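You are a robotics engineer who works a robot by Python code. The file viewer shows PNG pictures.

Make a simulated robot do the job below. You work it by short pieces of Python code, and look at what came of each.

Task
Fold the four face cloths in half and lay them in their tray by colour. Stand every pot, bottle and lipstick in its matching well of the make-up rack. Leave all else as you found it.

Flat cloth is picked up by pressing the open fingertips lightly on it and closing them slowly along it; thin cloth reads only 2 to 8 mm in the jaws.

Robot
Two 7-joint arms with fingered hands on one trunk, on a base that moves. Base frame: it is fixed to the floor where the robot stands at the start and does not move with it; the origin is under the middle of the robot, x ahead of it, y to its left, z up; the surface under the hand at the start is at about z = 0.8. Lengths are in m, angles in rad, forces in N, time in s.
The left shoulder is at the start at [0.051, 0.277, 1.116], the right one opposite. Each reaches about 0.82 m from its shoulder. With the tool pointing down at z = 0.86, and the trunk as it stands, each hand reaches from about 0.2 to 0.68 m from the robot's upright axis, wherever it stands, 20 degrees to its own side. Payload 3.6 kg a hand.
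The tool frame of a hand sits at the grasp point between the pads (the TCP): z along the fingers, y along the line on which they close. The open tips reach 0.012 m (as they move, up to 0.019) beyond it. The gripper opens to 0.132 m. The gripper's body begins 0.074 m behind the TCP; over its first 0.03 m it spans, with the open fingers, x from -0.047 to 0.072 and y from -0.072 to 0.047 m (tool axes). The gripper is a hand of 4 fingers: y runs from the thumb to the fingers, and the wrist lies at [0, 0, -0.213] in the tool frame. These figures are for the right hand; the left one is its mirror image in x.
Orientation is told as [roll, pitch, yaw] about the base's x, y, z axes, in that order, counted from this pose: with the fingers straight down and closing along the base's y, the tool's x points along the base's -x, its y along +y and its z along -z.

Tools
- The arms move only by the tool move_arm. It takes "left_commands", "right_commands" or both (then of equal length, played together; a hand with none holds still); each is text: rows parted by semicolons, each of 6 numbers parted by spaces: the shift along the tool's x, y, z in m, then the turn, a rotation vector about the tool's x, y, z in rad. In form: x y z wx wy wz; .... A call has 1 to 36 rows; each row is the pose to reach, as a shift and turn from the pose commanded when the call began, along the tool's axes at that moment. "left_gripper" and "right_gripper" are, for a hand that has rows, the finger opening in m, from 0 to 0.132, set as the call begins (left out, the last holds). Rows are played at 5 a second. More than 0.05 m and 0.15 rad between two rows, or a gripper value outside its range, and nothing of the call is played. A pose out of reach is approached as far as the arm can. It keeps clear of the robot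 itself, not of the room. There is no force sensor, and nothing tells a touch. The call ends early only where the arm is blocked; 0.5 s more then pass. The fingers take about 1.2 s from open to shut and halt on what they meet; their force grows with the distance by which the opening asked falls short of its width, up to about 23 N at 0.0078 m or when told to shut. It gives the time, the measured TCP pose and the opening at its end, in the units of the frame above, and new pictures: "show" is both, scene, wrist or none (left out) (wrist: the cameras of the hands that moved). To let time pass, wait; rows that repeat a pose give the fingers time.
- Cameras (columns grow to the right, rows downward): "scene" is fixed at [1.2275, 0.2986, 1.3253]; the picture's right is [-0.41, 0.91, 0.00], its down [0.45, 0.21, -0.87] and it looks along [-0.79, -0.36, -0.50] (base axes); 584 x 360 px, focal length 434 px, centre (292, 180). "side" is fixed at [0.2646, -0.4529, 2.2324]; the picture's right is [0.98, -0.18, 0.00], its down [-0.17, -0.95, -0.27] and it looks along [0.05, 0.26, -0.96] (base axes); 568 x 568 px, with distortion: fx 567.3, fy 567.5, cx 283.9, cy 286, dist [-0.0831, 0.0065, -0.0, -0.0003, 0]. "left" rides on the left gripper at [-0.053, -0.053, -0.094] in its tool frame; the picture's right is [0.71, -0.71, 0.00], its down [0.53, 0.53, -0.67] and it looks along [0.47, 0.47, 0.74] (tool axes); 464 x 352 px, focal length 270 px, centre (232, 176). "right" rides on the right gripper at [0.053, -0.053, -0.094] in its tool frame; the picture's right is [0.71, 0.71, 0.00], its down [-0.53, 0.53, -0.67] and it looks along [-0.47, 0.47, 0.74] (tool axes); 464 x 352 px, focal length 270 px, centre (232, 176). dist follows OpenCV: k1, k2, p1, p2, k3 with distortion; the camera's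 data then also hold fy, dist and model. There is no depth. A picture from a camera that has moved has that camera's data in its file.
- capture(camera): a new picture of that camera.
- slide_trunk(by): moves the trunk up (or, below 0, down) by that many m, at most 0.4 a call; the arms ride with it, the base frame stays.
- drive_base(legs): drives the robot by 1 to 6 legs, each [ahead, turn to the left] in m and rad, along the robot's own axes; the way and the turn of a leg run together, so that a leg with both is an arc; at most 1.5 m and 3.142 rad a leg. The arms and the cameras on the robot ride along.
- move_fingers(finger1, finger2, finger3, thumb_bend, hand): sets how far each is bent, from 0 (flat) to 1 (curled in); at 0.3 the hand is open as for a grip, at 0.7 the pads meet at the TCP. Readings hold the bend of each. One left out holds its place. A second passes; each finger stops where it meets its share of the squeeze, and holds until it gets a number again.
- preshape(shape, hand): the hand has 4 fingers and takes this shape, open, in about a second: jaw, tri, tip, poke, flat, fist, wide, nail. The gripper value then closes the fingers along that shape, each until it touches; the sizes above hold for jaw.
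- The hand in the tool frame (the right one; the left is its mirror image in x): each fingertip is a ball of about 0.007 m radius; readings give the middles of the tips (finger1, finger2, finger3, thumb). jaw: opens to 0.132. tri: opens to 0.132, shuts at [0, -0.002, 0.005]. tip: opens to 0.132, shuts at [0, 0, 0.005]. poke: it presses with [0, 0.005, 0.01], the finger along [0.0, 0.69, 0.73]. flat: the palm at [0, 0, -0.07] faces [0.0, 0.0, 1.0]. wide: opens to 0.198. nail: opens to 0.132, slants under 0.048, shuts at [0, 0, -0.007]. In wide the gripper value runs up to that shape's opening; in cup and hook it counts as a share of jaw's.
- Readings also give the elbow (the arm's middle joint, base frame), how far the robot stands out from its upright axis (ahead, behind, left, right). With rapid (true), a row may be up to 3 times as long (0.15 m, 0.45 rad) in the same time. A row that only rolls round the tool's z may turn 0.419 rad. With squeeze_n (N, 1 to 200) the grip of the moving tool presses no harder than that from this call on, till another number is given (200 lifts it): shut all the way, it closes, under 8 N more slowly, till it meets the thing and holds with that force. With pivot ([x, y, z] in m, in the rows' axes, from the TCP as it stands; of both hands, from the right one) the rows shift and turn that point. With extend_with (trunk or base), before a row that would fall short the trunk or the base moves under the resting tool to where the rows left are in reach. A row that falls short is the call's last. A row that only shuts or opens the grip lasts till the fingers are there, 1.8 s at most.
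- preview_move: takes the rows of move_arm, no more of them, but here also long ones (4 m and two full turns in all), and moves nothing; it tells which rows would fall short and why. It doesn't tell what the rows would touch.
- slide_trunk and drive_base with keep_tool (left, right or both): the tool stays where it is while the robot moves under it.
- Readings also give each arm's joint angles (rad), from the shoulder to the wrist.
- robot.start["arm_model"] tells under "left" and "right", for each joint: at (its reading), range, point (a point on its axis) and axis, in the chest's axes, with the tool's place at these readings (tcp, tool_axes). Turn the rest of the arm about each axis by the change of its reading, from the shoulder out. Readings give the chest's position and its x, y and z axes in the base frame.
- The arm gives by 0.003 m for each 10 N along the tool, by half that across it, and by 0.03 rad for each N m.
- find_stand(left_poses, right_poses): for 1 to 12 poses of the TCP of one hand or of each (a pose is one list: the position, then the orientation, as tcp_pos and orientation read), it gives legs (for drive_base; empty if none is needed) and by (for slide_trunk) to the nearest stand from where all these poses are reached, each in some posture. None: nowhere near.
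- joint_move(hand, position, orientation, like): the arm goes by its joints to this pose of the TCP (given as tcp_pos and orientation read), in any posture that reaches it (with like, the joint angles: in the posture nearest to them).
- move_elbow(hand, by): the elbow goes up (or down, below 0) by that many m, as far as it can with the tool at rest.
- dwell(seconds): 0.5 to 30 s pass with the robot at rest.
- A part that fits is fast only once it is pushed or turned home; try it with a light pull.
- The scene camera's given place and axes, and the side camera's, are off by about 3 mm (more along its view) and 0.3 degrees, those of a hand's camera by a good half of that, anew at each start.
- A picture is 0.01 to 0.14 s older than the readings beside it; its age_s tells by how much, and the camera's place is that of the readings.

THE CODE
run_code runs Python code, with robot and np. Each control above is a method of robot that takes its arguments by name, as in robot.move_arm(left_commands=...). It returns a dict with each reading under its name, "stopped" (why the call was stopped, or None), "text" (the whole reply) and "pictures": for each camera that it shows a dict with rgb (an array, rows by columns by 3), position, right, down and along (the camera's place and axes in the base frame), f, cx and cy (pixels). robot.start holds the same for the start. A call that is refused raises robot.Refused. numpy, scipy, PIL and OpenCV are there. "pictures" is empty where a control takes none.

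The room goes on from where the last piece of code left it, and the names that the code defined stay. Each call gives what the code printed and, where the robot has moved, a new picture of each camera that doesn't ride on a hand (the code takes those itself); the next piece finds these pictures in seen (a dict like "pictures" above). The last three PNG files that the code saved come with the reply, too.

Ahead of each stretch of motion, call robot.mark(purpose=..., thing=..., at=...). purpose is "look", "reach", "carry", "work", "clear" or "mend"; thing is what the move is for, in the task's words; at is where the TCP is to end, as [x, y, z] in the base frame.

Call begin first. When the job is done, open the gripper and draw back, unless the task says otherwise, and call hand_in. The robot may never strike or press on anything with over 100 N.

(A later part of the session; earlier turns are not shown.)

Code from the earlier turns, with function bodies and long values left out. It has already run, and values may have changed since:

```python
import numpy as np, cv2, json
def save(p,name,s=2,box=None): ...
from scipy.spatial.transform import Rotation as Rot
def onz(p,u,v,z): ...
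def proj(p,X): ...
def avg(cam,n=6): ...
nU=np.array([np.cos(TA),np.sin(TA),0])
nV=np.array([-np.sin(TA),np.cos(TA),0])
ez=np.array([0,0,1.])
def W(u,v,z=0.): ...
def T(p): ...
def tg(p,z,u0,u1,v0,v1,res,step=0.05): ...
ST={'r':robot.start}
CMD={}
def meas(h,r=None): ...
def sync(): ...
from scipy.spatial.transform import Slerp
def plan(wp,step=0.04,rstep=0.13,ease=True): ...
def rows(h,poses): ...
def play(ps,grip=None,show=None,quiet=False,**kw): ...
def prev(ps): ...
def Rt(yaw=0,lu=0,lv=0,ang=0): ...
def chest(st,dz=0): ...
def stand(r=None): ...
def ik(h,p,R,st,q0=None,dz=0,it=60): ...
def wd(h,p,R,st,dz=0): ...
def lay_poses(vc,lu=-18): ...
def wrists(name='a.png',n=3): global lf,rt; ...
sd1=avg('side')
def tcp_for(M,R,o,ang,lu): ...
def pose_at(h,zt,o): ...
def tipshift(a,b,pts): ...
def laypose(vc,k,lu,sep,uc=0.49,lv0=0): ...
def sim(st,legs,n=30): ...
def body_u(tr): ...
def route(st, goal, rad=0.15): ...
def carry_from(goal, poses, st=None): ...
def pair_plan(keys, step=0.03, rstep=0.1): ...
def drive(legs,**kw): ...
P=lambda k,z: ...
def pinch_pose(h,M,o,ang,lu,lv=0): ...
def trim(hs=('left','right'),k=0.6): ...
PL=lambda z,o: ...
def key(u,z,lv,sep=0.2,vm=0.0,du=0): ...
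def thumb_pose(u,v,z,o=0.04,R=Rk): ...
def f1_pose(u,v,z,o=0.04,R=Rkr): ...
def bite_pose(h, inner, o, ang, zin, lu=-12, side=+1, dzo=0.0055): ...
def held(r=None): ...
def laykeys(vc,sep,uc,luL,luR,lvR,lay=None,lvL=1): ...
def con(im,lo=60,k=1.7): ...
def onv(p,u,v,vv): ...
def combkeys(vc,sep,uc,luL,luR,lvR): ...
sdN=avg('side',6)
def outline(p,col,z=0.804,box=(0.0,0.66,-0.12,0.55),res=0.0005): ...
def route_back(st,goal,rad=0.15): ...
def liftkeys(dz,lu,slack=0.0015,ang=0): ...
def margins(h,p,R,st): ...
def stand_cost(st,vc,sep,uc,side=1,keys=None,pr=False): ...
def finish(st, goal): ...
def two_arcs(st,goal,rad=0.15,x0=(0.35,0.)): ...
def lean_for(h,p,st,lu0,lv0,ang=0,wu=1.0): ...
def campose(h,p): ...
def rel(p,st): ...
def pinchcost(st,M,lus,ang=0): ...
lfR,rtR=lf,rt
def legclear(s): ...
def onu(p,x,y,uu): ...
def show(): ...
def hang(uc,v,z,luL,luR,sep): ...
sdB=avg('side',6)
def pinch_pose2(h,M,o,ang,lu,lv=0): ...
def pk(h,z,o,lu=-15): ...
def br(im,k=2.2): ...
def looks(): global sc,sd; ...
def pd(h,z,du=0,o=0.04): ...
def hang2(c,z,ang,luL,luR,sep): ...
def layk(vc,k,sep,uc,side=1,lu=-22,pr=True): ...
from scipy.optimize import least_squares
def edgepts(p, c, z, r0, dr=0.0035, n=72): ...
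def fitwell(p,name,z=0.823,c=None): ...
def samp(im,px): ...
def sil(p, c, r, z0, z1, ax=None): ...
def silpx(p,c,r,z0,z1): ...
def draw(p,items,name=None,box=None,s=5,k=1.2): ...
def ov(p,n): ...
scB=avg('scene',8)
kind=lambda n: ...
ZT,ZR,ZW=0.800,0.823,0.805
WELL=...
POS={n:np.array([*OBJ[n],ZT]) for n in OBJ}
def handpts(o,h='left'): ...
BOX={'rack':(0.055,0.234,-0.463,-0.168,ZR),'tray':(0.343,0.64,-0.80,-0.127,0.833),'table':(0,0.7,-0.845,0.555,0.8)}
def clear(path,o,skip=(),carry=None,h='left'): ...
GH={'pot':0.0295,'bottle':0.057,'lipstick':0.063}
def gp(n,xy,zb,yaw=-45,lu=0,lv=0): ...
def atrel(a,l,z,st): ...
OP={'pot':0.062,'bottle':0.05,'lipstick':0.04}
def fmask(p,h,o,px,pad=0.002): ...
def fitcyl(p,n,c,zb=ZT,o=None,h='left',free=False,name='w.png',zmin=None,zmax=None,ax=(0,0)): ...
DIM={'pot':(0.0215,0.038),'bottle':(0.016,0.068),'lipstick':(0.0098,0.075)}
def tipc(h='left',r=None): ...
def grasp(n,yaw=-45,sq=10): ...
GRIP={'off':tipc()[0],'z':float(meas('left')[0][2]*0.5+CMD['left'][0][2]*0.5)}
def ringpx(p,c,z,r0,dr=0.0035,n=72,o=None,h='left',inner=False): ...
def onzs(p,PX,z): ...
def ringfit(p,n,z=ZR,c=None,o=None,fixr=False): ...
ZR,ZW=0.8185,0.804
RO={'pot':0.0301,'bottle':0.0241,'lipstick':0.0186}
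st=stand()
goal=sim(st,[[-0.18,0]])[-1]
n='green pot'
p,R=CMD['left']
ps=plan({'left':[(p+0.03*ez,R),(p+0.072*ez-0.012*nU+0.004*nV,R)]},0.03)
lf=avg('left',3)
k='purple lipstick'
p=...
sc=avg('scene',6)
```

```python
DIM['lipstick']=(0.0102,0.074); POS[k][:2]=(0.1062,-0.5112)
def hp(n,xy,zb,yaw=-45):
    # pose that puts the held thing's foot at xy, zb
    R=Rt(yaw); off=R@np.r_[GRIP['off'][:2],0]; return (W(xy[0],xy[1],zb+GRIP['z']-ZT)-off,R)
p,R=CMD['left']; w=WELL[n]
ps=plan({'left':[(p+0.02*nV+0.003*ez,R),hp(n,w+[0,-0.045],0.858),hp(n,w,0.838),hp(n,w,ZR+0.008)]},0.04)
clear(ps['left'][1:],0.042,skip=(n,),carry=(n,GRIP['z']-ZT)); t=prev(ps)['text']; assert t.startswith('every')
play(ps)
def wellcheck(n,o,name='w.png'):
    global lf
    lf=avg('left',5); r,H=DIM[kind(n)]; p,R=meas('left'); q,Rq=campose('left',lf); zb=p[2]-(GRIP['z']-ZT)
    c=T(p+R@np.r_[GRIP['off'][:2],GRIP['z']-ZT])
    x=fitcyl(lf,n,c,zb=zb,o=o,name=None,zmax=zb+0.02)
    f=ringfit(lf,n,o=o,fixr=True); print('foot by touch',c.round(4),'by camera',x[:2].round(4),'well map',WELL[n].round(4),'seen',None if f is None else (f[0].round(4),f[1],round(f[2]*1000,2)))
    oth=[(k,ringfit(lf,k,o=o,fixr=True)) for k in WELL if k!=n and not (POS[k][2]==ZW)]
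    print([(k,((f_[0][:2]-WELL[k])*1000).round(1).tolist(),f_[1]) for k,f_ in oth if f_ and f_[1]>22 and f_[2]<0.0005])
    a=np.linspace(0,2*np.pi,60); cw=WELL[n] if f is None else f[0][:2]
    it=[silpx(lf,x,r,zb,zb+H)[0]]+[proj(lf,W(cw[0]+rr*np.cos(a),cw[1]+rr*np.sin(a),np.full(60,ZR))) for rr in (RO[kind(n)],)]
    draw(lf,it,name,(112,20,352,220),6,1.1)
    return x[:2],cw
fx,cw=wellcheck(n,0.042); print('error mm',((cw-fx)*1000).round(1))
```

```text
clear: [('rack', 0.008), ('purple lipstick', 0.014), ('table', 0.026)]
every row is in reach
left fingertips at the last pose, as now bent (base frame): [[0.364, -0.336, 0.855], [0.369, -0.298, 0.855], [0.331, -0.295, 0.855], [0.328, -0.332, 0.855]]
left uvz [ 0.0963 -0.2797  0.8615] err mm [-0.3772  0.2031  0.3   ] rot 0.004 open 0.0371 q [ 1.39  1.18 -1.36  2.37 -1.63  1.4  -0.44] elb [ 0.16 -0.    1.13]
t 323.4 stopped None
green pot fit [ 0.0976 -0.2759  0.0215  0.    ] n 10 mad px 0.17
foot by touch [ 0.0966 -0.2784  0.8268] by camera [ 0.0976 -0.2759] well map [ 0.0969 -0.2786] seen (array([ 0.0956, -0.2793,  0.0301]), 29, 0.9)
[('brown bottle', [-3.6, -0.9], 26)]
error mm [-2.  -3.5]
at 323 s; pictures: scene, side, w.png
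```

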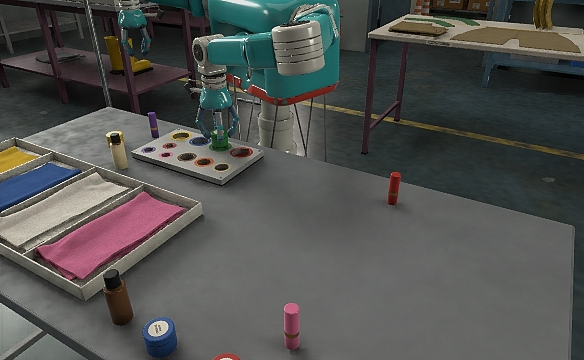

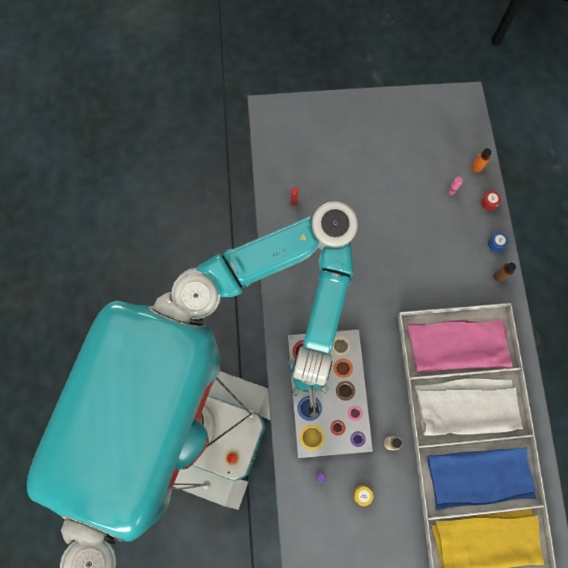

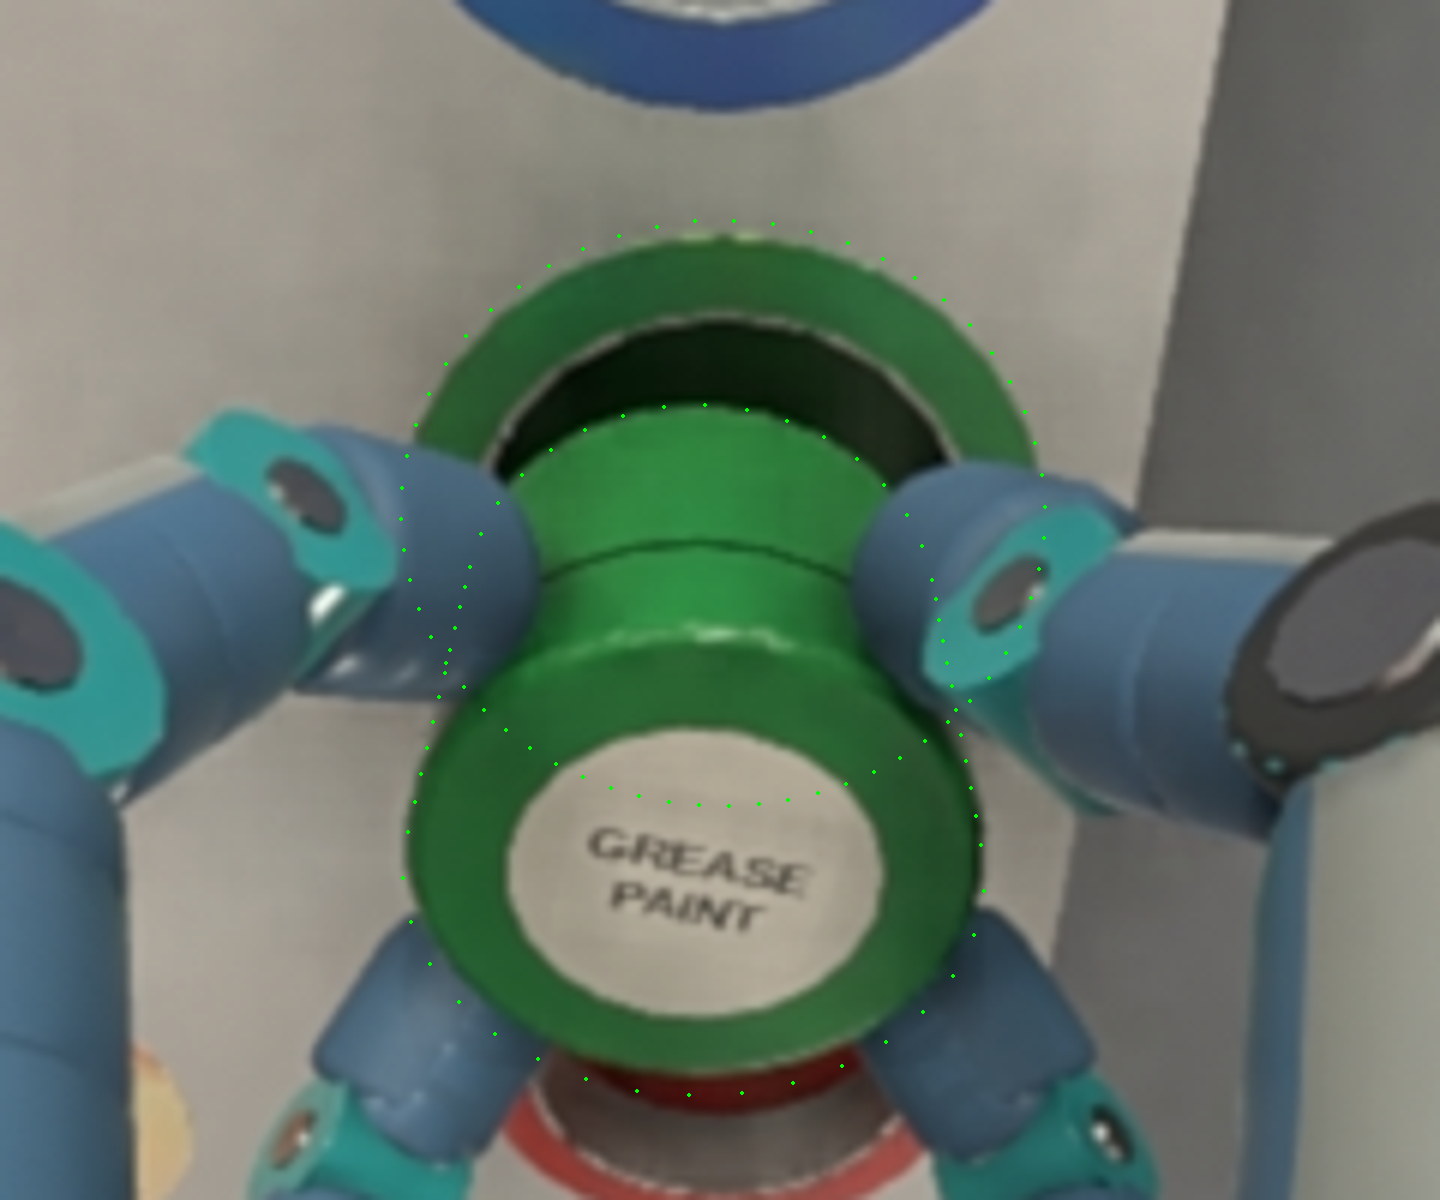

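```python
HM={'poly':None}
_fm=fmask
def fmask(p,h,o,px,pad=0.002):
    m=_fm(p,h,o,px,pad)
    if HM['poly'] is not None: m=m|np.array([cv2.pointPolygonTest(HM['poly'],(float(x),float(y)),True)>-7 for x,y in px])
    return m
def labelfit(p,c,z,r0=0.0138):
    im=p['rgb'].astype(float); a=np.linspace(0,2*np.pi,60,endpoint=False); c=np.array(c[:2])
    for dr in (0.0045,0.002,0.0015):
        rs=np.linspace(r0-dr,r0+dr,41); C=samp(im,proj(p,W(c[0]+rs[None]*np.cos(a)[:,None],c[1]+rs[None]*np.sin(a)[:,None],np.full((60,41),z))))
        gk=np.diff(C.min(2)/C.max(2),axis=1); gk=np.clip(-gk,0,None)**3; rr=(gk*(rs[1:]+rs[:-1])/2).sum(1)/(gk.sum(1)+1e-12)
        P=c+rr[:,None]*np.c_[np.cos(a),np.sin(a)]
        so=least_squares(lambda x:np.hypot(*(P-x[:2]).T)-x[2],[*c,r0],loss='soft_l1',f_scale=0.0002); c=so.x[:2]; r0=so.x[2]
    return so.x,float(np.std(so.fun))
def wellcheck(n,o,name='w.png',new=True):
    global lf
    if new: lf=avg('left',5)
    r,H=DIM[kind(n)]; q,Rq=campose('left',lf); p,R=meas('left'); zb=p[2]-(GRIP['z']-ZT)
    c=T(p+R@np.r_[GRIP['off'][:2],GRIP['z']-ZT]); HM['poly']=None
    x=fitcyl(lf,n,c,zb=zb,o=o,name=None)
    if kind(n)=='pot': print('label',np.round(labelfit(lf,c,zb+H)[0],4))
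    HM['poly']=cv2.convexHull(np.concatenate([silpx(lf,x,r,zb,zb+H)[0]]+([silpx(lf,x,0.011,zb+H,zb+0.093)[0]] if kind(n)=='bottle' else [])).astype(np.float32))
    f=ringfit(lf,n,o=o,fixr=True); print('foot by touch',c.round(4),'by camera',x[:2].round(4),'well map',WELL[n].round(4),'seen',None if f is None else (f[0].round(4),f[1],round(f[2]*1000,2)))
    oth=[(k,ringfit(lf,k,o=o,fixr=True)) for k in WELL if k!=n]; HM['poly']=None
    print([(k,((f_[0][:2]-WELL[k])*1000).round(1).tolist(),f_[1]) for k,f_ in oth if f_ and f_[1]>13 and f_[2]<0.0004])
    a=np.linspace(0,2*np.pi,60); cw=WELL[n] if f is None else f[0][:2]
    it=[silpx(lf,x,r,zb,zb+H)[0]]+[proj(lf,W(cw[0]+rr*np.cos(a),cw[1]+rr*np.sin(a),np.full(60,ZR))) for rr in (RO[kind(n)],RO[kind(n)]-0.006)]
    draw(lf,it,name,(112,10,352,220),5,1.1)
    print('well - foot, mm: camera',((cw-x[:2])*1000).round(1),'touch',((cw-c[:2])*1000).round(1))
    return x[:2],c[:2],cw
wellcheck(n,0.042,new=False);
```

```text
green pot fit [ 0.0975 -0.2759  0.0215  0.    ] n 22 mad px 0.38
label [ 0.0975 -0.2774  0.0141]
foot by touch [ 0.0966 -0.2784  0.8268] by camera [ 0.0975 -0.2759] well map [ 0.0969 -0.2786] seen (array([ 0.0956, -0.2794,  0.0301]), 23, 0.12)
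[('blue pot', [-0.8, -0.3], 21), ('brown bottle', [-3.6, -0.9], 26)]
well - foot, mm: camera [-2.  -3.5] touch [-1.1 -1.1]
at 323 s; pictures: w.png
```

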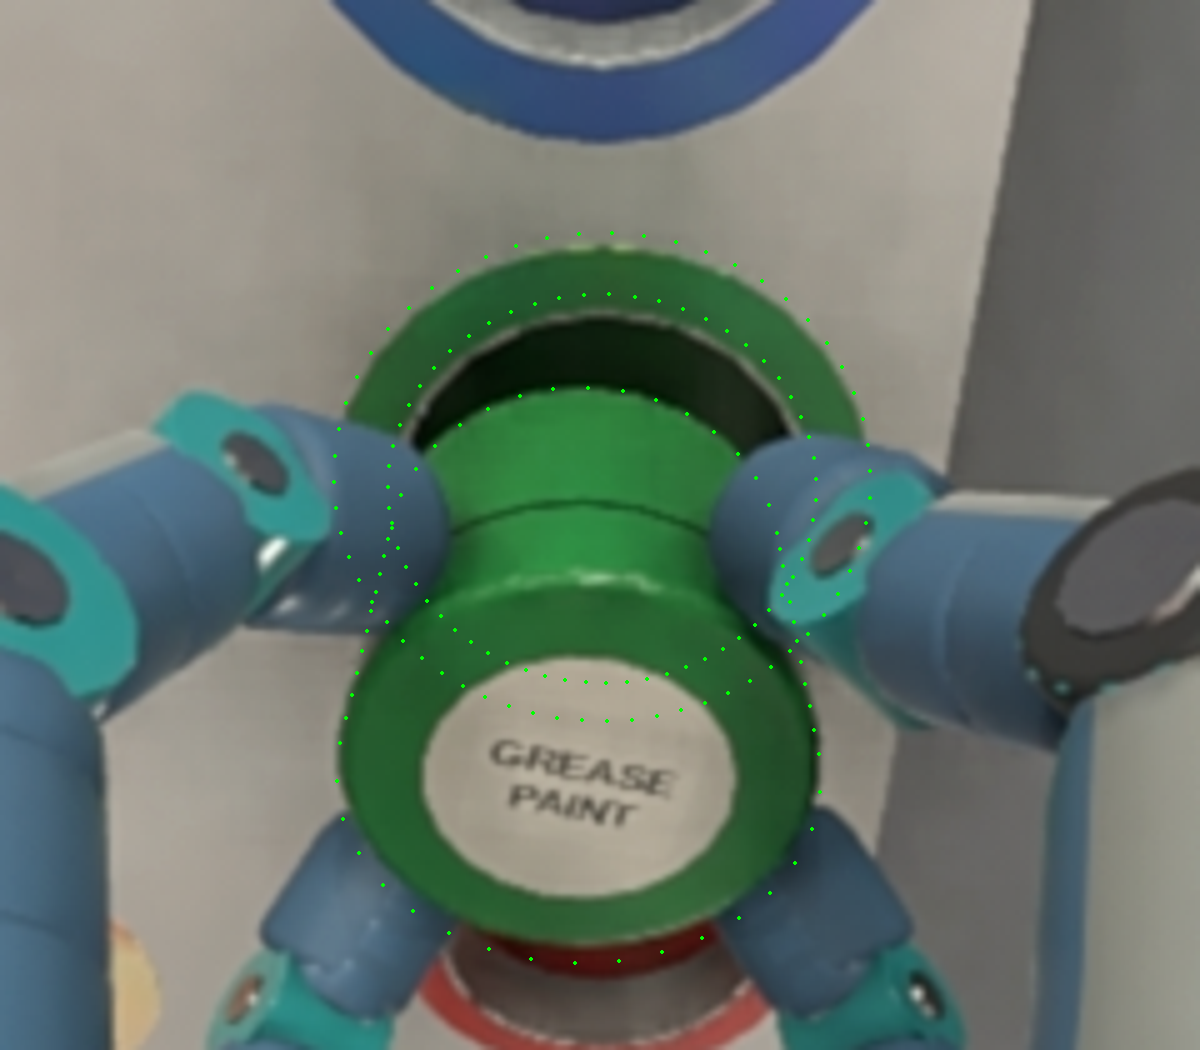

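```python
PX=ringpx(lf,WELL[n],ZR,0.0301,o=0.042); P=onzs(lf,PX,ZR); d=P-WELL[n]
print(np.c_[np.degrees(np.arctan2(d[:,1],d[:,0])),np.hypot(*d.T)*1000].round(1).tolist())
save(tg(lf,ZR,0.05,0.14,-0.35,-0.24,0.0001,0.01),'a.png',1)
```

```text
[[60.0, 27.6], [80.0, 33.8], [85.0, 33.9], [115.0, 27.3], [-150.0, 31.0], [-145.0, 31.0], [-140.0, 30.9], [-135.0, 30.7], [-130.0, 30.7], [-125.0, 30.5], [-120.0, 30.4], [-115.0, 30.1], [-110.0, 30.0], [-105.0, 29.9], [-100.0, 29.7], [-95.0, 29.3], [-90.0, 29.3], [-85.0, 29.3], [-80.0, 29.2], [-75.0, 29.2], [-70.0, 29.1], [-65.0, 29.1], [-60.0, 28.9], [-55.0, 29.0], [-50.0, 29.0], [-45.0, 28.9], [-40.0, 29.0], [-35.0, 28.9], [-30.0, 28.9]]
at 323 s; pictures: a.png
```

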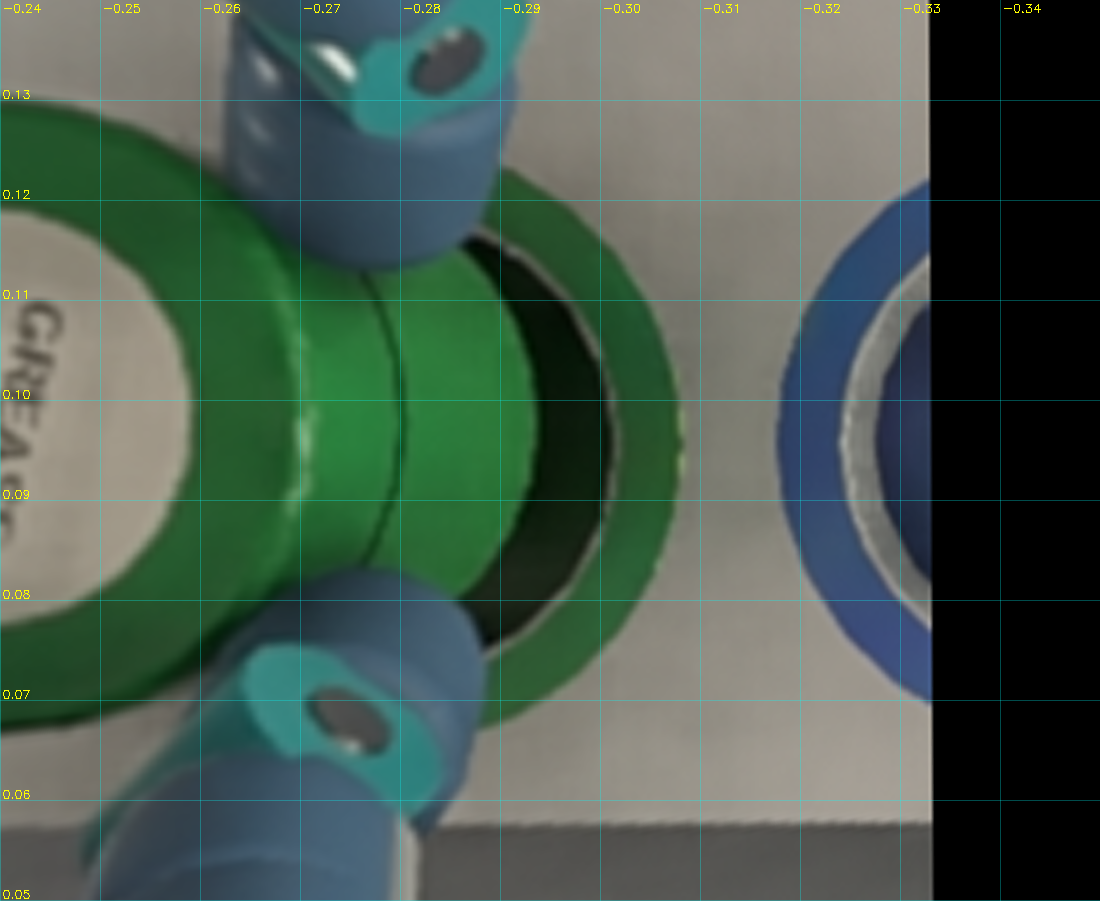

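```python
def ringfit(p,n,z=ZR,c=None,o=None,fixr=False):
    c=np.array(WELL[n] if c is None else c); r0=RO[kind(n)]
    for it in range(3):
        P=onzs(p,ringpx(p,c,z,r0,o=o),z)*1000
        if len(P)<12: return None
        so=least_squares(lambda x:np.hypot(*(P-x[:2]).T)-(r0*1000 if fixr else x[2]),[*(c*1000)]+([] if fixr else [r0*1000]),loss='soft_l1',f_scale=0.2); c=so.x[:2]/1000
    return np.r_[c,r0 if fixr else so.x[2]/1000],len(P),float(np.median(np.abs(so.fun)))/1000*1.5
fx,tx,cw=wellcheck(n,0.042,new=False,name=None)
def insert(n,d,depth_to=0.8035):
    p,R=CMD['left']; pm=meas('left')[0]; zb=0.5*(p[2]+pm[2])-(GRIP['z']-ZT); dz=zb-depth_to; s=d[0]*nU+d[1]*nV
    ps={'left':[(p+s-ez*0.002,R),(p+s-ez*0.007,R),(p+s-ez*(0.007+(dz-0.007)*0.45),R),(p+s-ez*(0.007+(dz-0.007)*0.85),R),(p+s-ez*dz,R)]}
    r=play(ps); print('tips',tipc(),'foot z by arm',round(meas('left')[0][2]-(GRIP['z']-ZT),4))
insert(n,(-0.0018,-0.0005))
lf=avg('left',3); save(lf,'w.png',5,(112,10,352,220)); print(labelfit(lf,WELL[n],0.842))
save(br(avg('scene',4)['rgb'],1.2),'a.png',8,(125,95,275,195))
```

```text
green pot fit [ 0.0975 -0.2759  0.0215  0.    ] n 22 mad px 0.38
label [ 0.0975 -0.2774  0.0141]
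foot by touch [ 0.0966 -0.2784  0.8268] by camera [ 0.0975 -0.2759] well map [ 0.0969 -0.2786] seen (array([ 0.0956, -0.2781,  0.0301]), 25, 0.15)
[('red pot', [-2.0, 1.3], 21), ('blue pot', [-0.8, 1.1], 23), ('brown bottle', [-1.2, 1.6], 26)]
well - foot, mm: camera [-2.  -2.2] touch [-1.1  0.3]
left uvz [ 0.095  -0.2815  0.8395] err mm [ 0.099  -1.1375  1.45  ] rot 0.007 open 0.0371 q [ 1.37  1.15 -1.41  2.36 -1.7   1.37 -0.42] elb [ 0.16 -0.01  1.12]
t 324.9 stopped None
tips (array([0.0001, 0.0017, 0.0049]), array([0.0253, 0.0258])) foot z by arm 0.8048
(array([ 0.0956, -0.2797,  0.0143]), 8.480522324354725e-05)
at 325 s; pictures: scene, side, w.png, a.png
```

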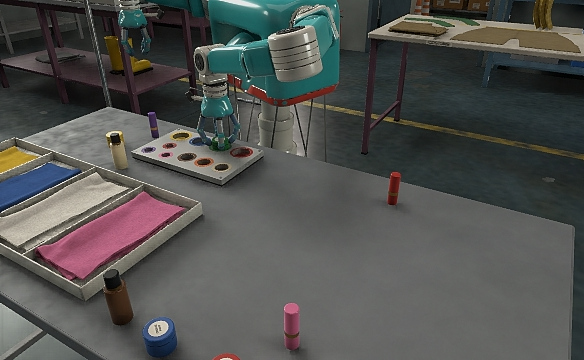

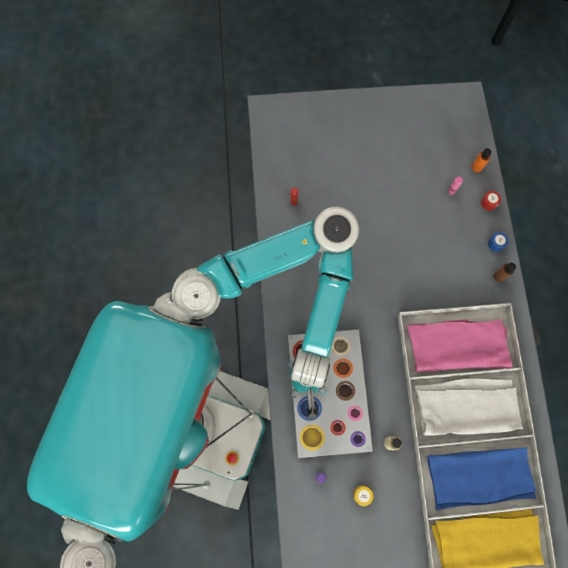

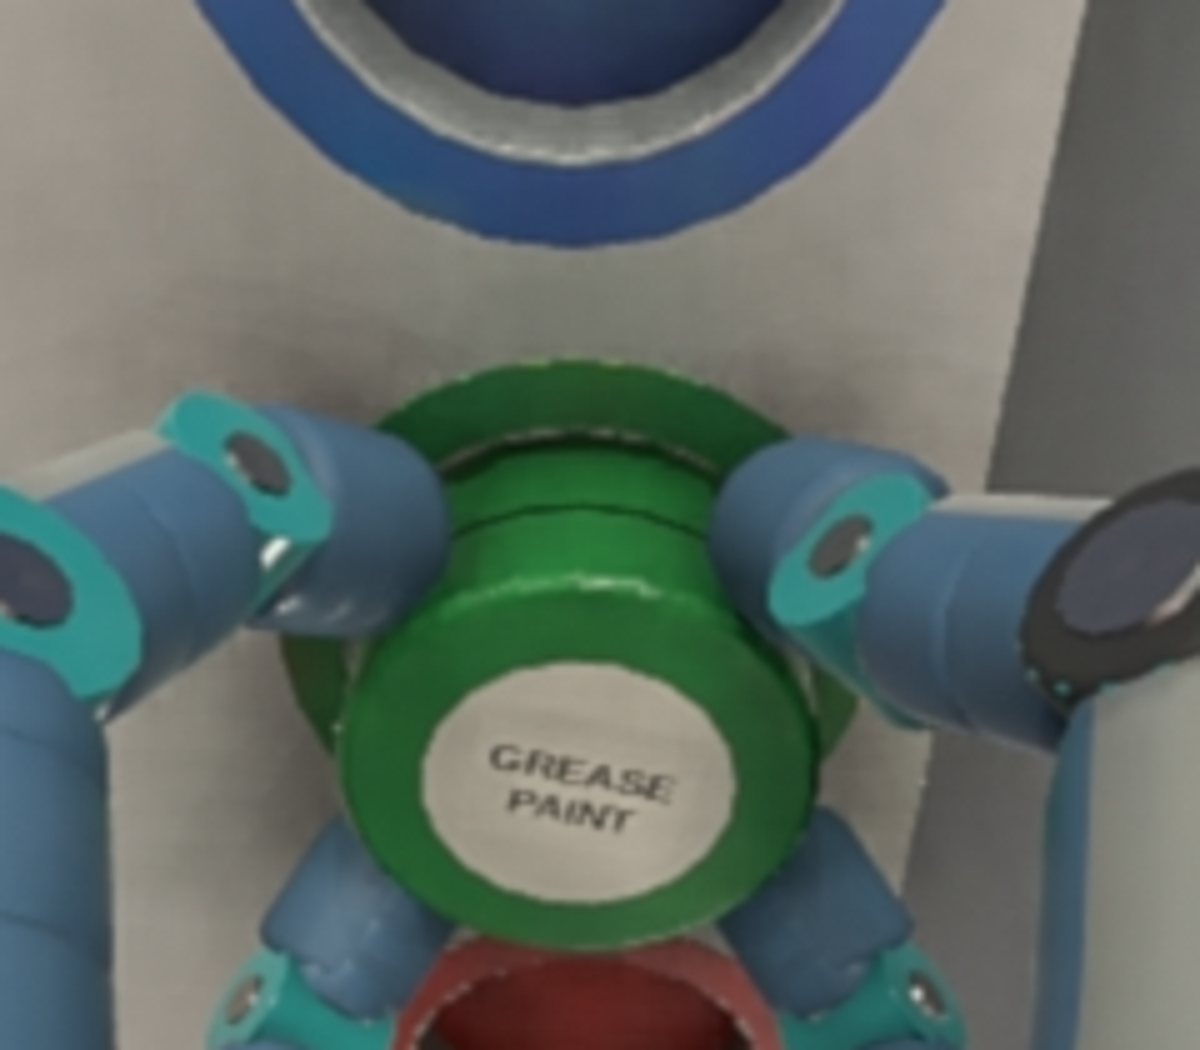

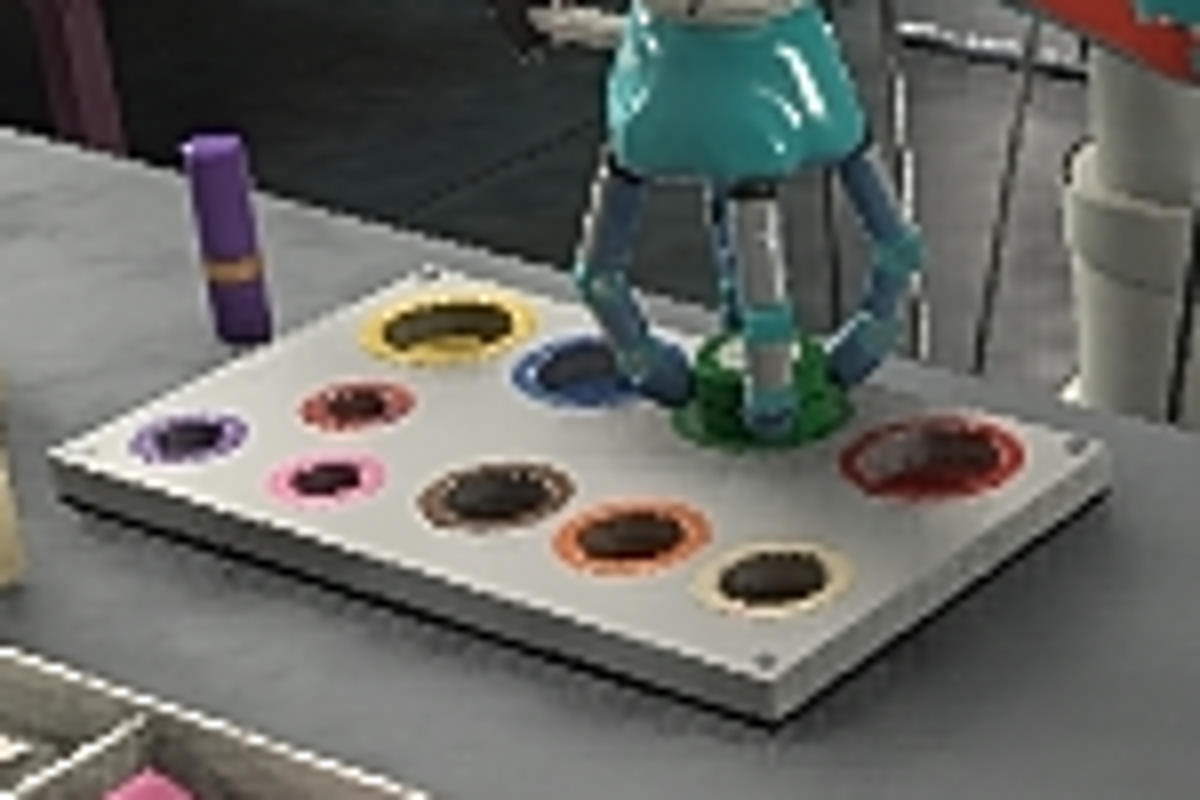

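```python
HOV={'pot':0.035,'bottle':0.052,'lipstick':0.028}
def release_to(n,nx,yaw=-45,o=None,zt=0.925,via=None,go=True,step=0.045):
    POS[n]=np.r_[WELL[n],ZW]; o=o or max(OP[kind(n)],OP[kind(nx)])
    p,R=CMD['left']; hv=gp(nx,POS[nx],ZT+HOV[kind(nx)],yaw); d=hv[0]-p; d[2]=0; L=np.linalg.norm(d); e=d/L
    zc=max(POS[n][2]+{'pot':0.038,'bottle':0.093,'lipstick':0.075}[kind(n)]+0.02,p[2]+0.02)
    Rm=Slerp([0,1],Rot.from_matrix([R,hv[1]]))
    wp=[(np.r_[p[:2],zc],R),(np.r_[(p+e*min(0.05,L*0.25))[:2],max(zt-0.008,zc+0.004)],Rm(0.15).as_matrix())]+(via or [])+[(np.r_[(hv[0]-e*min(0.045,L*0.25))[:2],max(zt,hv[0][2]+0.012)],Rm(0.9).as_matrix()),hv]
    ps=plan({'left':wp},step); ps['left']=[(p+0.0005*ez,R)]*1+ps['left']
    c=clear(ps['left'][1:],o,skip=(n,)); c2=clear(ps['left'][1:],o,skip=[k for k in list(POS)+list(BOX) if k!=n])
    t=robot.preview_move(left_commands=rows('left',ps['left']))['text']; print(len(ps['left']),t[:200].split('\n')[0])
    if not go: return ps
    assert t.startswith('every') and c>0.004 and c2>0.002
    robot.mark(purpose='clear',thing=n,at=wp[0][0].tolist())
    play({'left':ps['left'][:1]},grip={'left':o},quiet=True)
    robot.mark(purpose='reach',thing=nx,at=gp(nx,POS[nx],ZT,yaw)[0].tolist())
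    play({'left':ps['left'][1:]})
    return look_obj(nx,o)
def look_obj(nx,o):
    global lf
    lf=avg('left',4); x=fitcyl(lf,nx,POS[nx],o=o,name=None); r,H=DIM[kind(nx)]
    if kind(nx)=='pot': l=labelfit(lf,x,ZT+H); print('label',l[0].round(4)); x=l[0]
    draw(lf,[silpx(lf,x,r,ZT,ZT+H)[0]],'w.png',(0,0,464,352),3,1.0); print('shift mm',((x[:2]-POS[nx][:2])*1000).round(1)); return x[:2]
x=release_to('green pot','purple lipstick')
```

```text
clear: [('rack', 0.015), ('purple lipstick', 0.024), ('table', 0.033)]
clear: [('green pot', 0.005)]
9 every row is in reach
left uvz [ 0.1054 -0.5111  0.8943] err mm [-0.832   0.1471 -1.2   ] rot 0.007 open 0.0609 q [ 1.66  0.48 -1.36  1.6  -1.49  1.49 -0.48] elb [ 0.16 -0.23  1.13]
t 328.2 stopped None
purple lipstick fit [ 0.1046 -0.5129  0.0102  0.    ] n 54 mad px 0.83
shift mm [-1.6 -1.7]
at 328 s; pictures: scene, side, w.png
```

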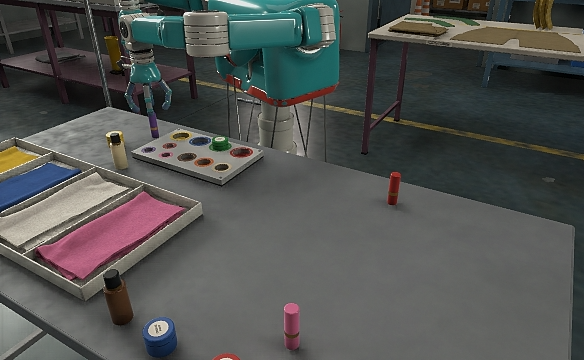

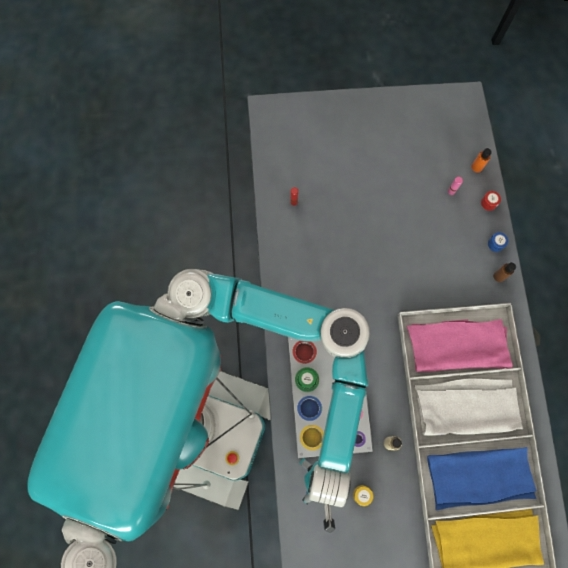

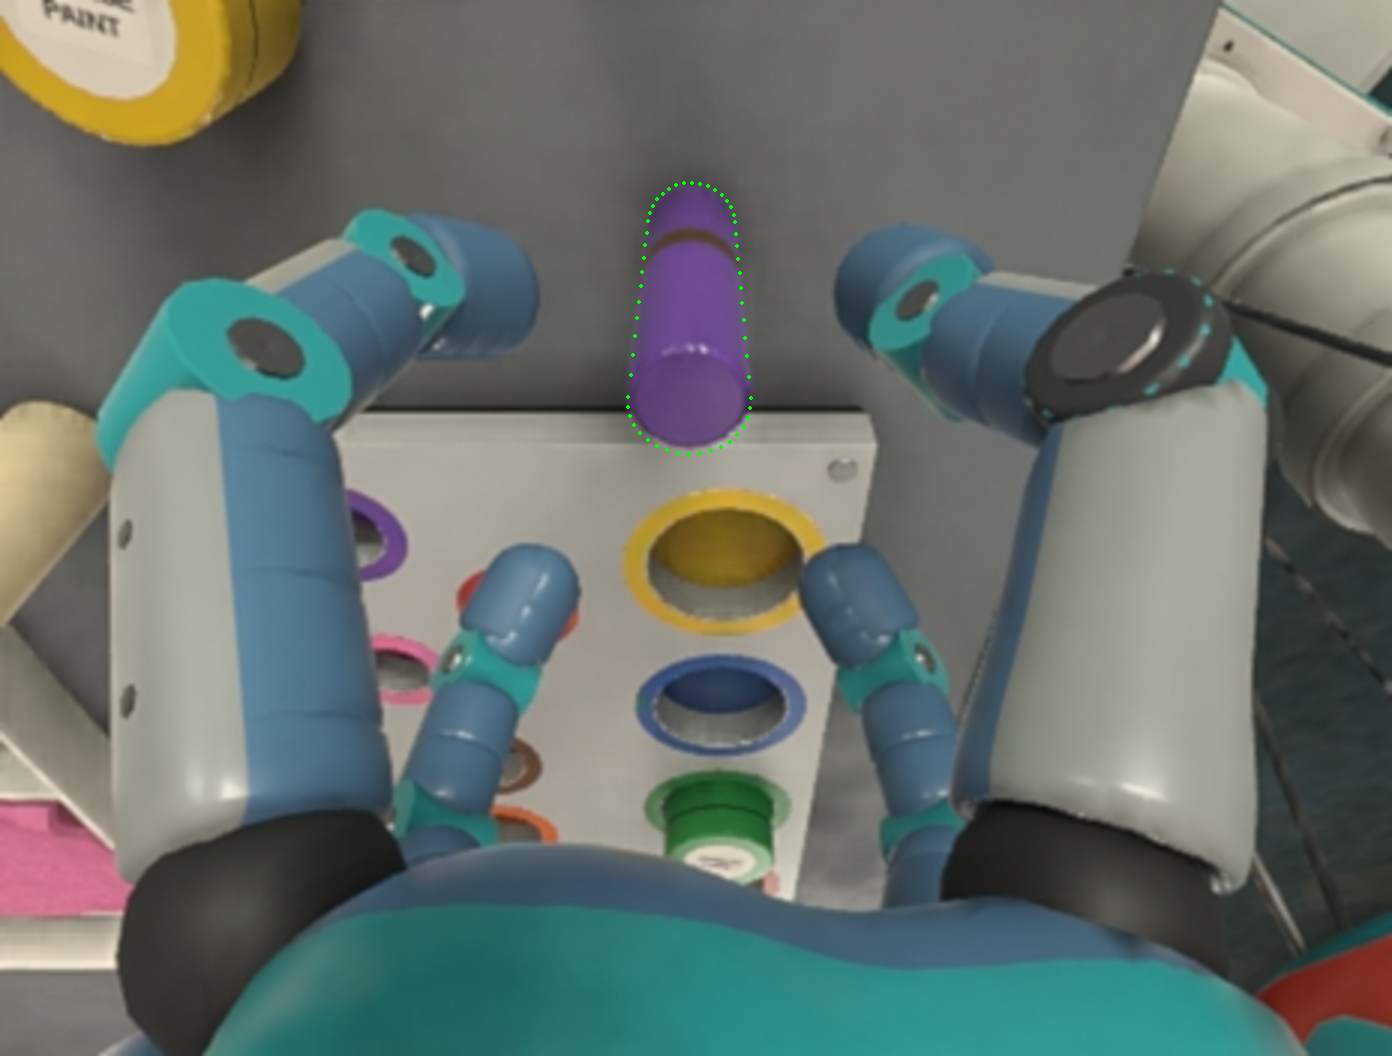

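```python
n='purple lipstick'
for H in (0.07,0.072,0.074):
    DIM['lipstick']=(0.01,H); fitcyl(lf,n,POS[n],o=0.061,free=True,name=None)
DIM['lipstick']=(0.0099,0.072); GH['lipstick']=0.060
x=fitcyl(lf,n,POS[n],o=0.061,name=None)
CAMOFF=np.array([0.0009,0.0010])   # camera minus touch, at yaw -45
def camoff(yaw): a=np.radians(yaw+45); return np.array([[np.cos(a),-np.sin(a)],[np.sin(a),np.cos(a)]])@CAMOFF
def grasp(n,x,yaw=-45,sq=10,o=None):
    global GRIP,lf
    POS[n][:2]=np.array(x[:2])-camoff(yaw)
    trim(('left',),0.7); tgt=gp(n,POS[n],ZT,yaw)
    p0=CMD['left'][0]; mid=(np.r_[tgt[0][:2],p0[2]-0.35*(p0[2]-tgt[0][2])],tgt[1])
    ps=plan({'left':[mid,tgt]},0.018); assert clear(ps['left'],o or OP[kind(n)],skip=(n,))>0.003
    play(ps,grip={'left':o or OP[kind(n)]},quiet=True)
    r=play({'left':[tgt]},grip={'left':0.0},squeeze_n=sq)
    GRIP={'off':tipc()[0],'z':float(meas('left')[0][2]*0.5+CMD['left'][0][2]*0.5)}; print('grip',tipc(),GRIP['z'])
    lf=avg('left',3); save(lf,'w.png',4,(92,10,372,260))
grasp(n,x,sq=7,o=0.036)
```

```text
purple lipstick fit [ 0.1046 -0.5115  0.0105  0.    ] n 55 mad px 0.27
purple lipstick fit [ 0.1046 -0.5123  0.0101  0.    ] n 54 mad px 0.21
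purple lipstick fit [ 0.1046 -0.5131  0.0097  0.    ] n 54 mad px 0.49
purple lipstick fit [ 0.1046 -0.5123  0.0099  0.    ] n 54 mad px 0.45
clear: [('rack', 0.043), ('table', 0.052), ('yellow pot', 0.055)]
left uvz [ 0.1038 -0.5129  0.8652] err mm [0.1227 0.385  0.7   ] rot 0.008 open 0.0171 q [ 1.61  0.46 -1.4   1.6  -1.54  1.44 -0.49] elb [ 0.16 -0.23  1.11]
t 330.6 stopped None
grip (array([-0.0004,  0.0012,  0.0047]), array([0.0147, 0.0146])) 0.86485
at 331 s; pictures: scene, side, w.png
```

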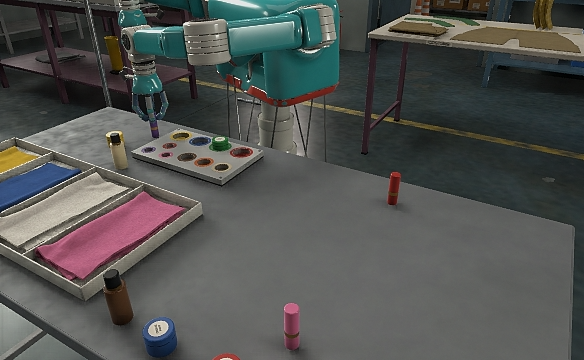

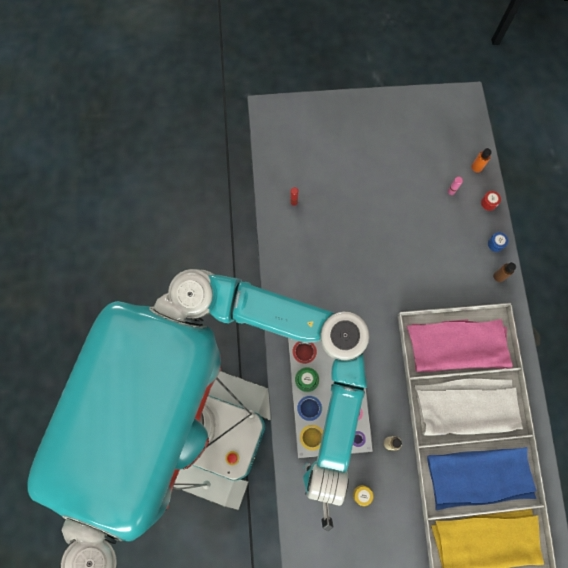

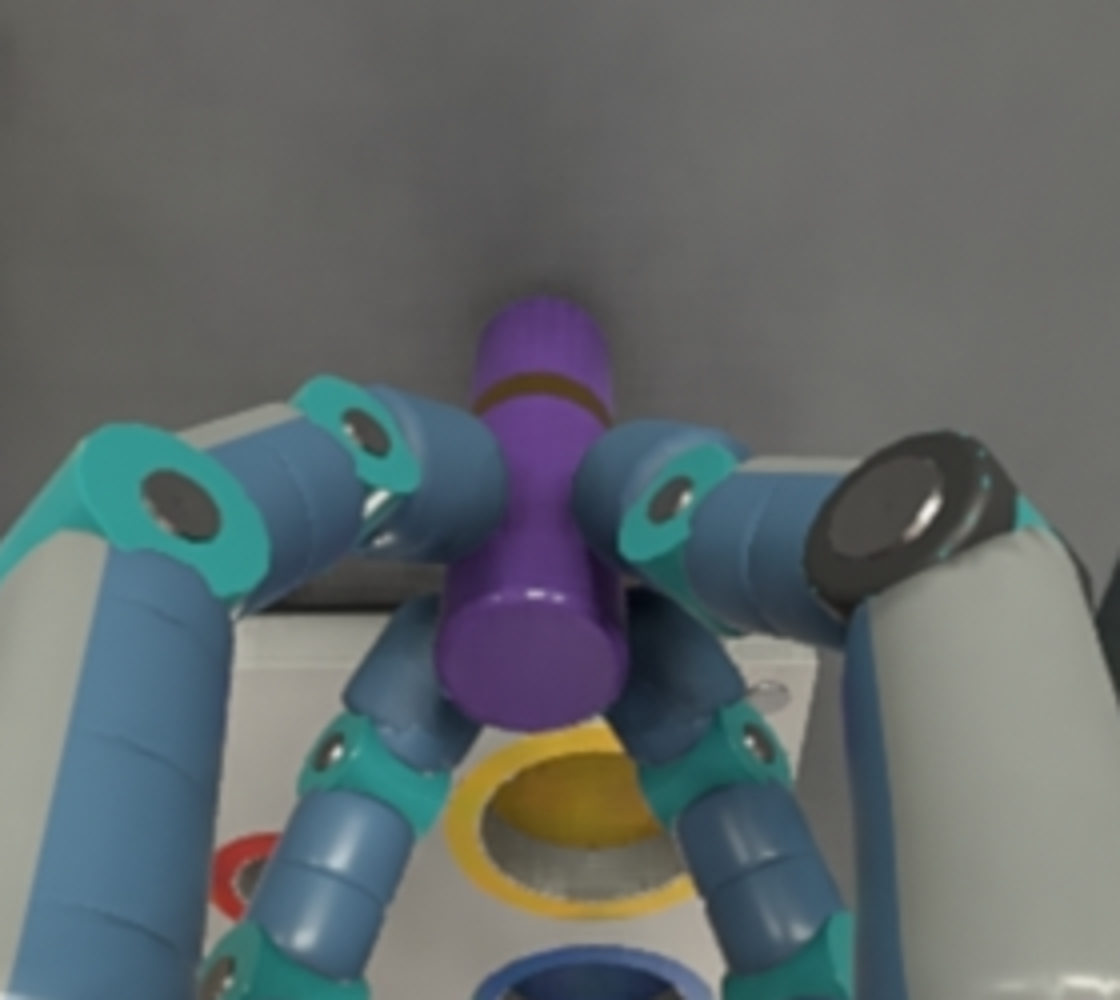

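```python
def carry(n,yaw=-45,zc=0.845,via=None,step=0.04,go=True,zl=None):
    p,R=CMD['left']; hv=hp(n,WELL[n],ZR+0.007,yaw); d=hv[0]-p; d[2]=0; L=np.linalg.norm(d); e=d/L; dz=GRIP['z']-ZT; o=ST['r']['left_opening']+0.004
    Rm=Slerp([0,1],Rot.from_matrix([R,hv[1]])); zl=zl or zc
    wp=[(np.r_[p[:2],dz+ZT+0.55*(zl-ZT)],R),(np.r_[(p+e*min(0.04,L*0.22))[:2],dz+zl],Rm(0.1).as_matrix())]+(via or [])+[(np.r_[(hv[0]-e*min(0.035,L*0.22))[:2],dz+zc],Rm(0.95).as_matrix()),(np.r_[hv[0][:2],dz+ZR+0.007+0.5*(zc-ZR-0.007)],hv[1]),hv]
    ps=plan({'left':wp},step)
    c=clear(ps['left'],o,skip=(n,'table'),carry=(n,dz))
    t=robot.preview_move(left_commands=rows('left',ps['left']))['text']; print(len(ps['left']),t[:300].split('\n')[0])
    if not go: return ps
    assert t.startswith('every') and c>0.004
    robot.mark(purpose='carry',thing=n,at=hp(n,WELL[n],ZW,yaw)[0].tolist())
    play(ps); POS[n][2]=-1
    return wellcheck(n,o)
_fc=fitcyl
def wellcheck(n,o,name='w.png',new=True):
    global lf
    if new: lf=avg('left',5)
    r,H=DIM[kind(n)]; p,R=meas('left'); zb=p[2]-(GRIP['z']-ZT)
    c=T(p+R@np.r_[tipc()[0][:2],GRIP['z']-ZT]); HM['poly']=None
    x=fitcyl(lf,n,c,zb=zb,o=o,name=None); xa=x.copy()
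    if kind(n)=='pot': l=labelfit(lf,c,zb+H)[0]; print('label',l.round(4)); x=np.r_[l[:2],x[2:]]
    else: x=fitcyl(lf,n,x,zb=zb,o=o,name=None,zmax=zb+0.03)
    HM['poly']=cv2.convexHull(np.concatenate([silpx(lf,x,r,zb,zb+H)[0]]+([silpx(lf,x,0.011,zb+H,zb+0.093)[0]] if kind(n)=='bottle' else [])).astype(np.float32))
    f=ringfit(lf,n,o=o,fixr=True); print('foot by touch',c.round(4),'by camera',x[:2].round(4),'well map',WELL[n].round(4),'seen',None if f is None else (f[0].round(4),f[1],round(f[2]*1000,2)))
    oth=[(k,ringfit(lf,k,o=o,fixr=True)) for k in WELL if k!=n]; HM['poly']=None
    print([(k,((f_[0][:2]-WELL[k])*1000).round(1).tolist(),f_[1]) for k,f_ in oth if f_ and f_[1]>13 and f_[2]<0.0004])
    a=np.linspace(0,2*np.pi,60); cw=WELL[n] if f is None else f[0][:2]
    it=[silpx(lf,x,r,zb,zb+H)[0]]+[proj(lf,W(cw[0]+rr*np.cos(a),cw[1]+rr*np.sin(a),np.full(60,ZR))) for rr in (RO[kind(n)],RO[kind(n)]-0.0065)]
    if name: draw(lf,it,name,(122,10,342,210),5,1.1)
    print('well - foot, mm: camera',((cw-x[:2])*1000).round(1),'touch',((cw-c[:2])*1000).round(1))
    return cw-x[:2]
d=carry(n,zc=0.84)
```

```text
clear: [('rack', 0.007), ('cream bottle', 0.036), ('yellow pot', 0.063)]
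6 every row is in reach
left uvz [ 0.2079 -0.4333  0.8911] err mm [ 2.0827 -0.6241  0.75  ] rot 0.009 open 0.0171 q [ 1.57  0.74 -1.35  1.59 -1.49  1.49 -0.78] elb [ 0.18 -0.15  1.13]
t 332.2 stopped None
purple lipstick fit [ 0.2067 -0.4318  0.0099  0.    ] n 19 mad px 0.38
purple lipstick fit [ 0.207  -0.4323  0.0099  0.    ] n 16 mad px 0.16
foot by touch [ 0.2085 -0.4328  0.8262] by camera [ 0.207  -0.4323] well map [ 0.2069 -0.4321] seen (array([ 0.205 , -0.432 ,  0.0186]), 46, 0.11)
[('yellow pot', [-1.9, -0.0], 39), ('brown bottle', [-2.1, 0.4], 38)]
well - foot, mm: camera [-2.   0.3] touch [-3.5  0.8]
at 332 s; pictures: scene, side, w.png
```

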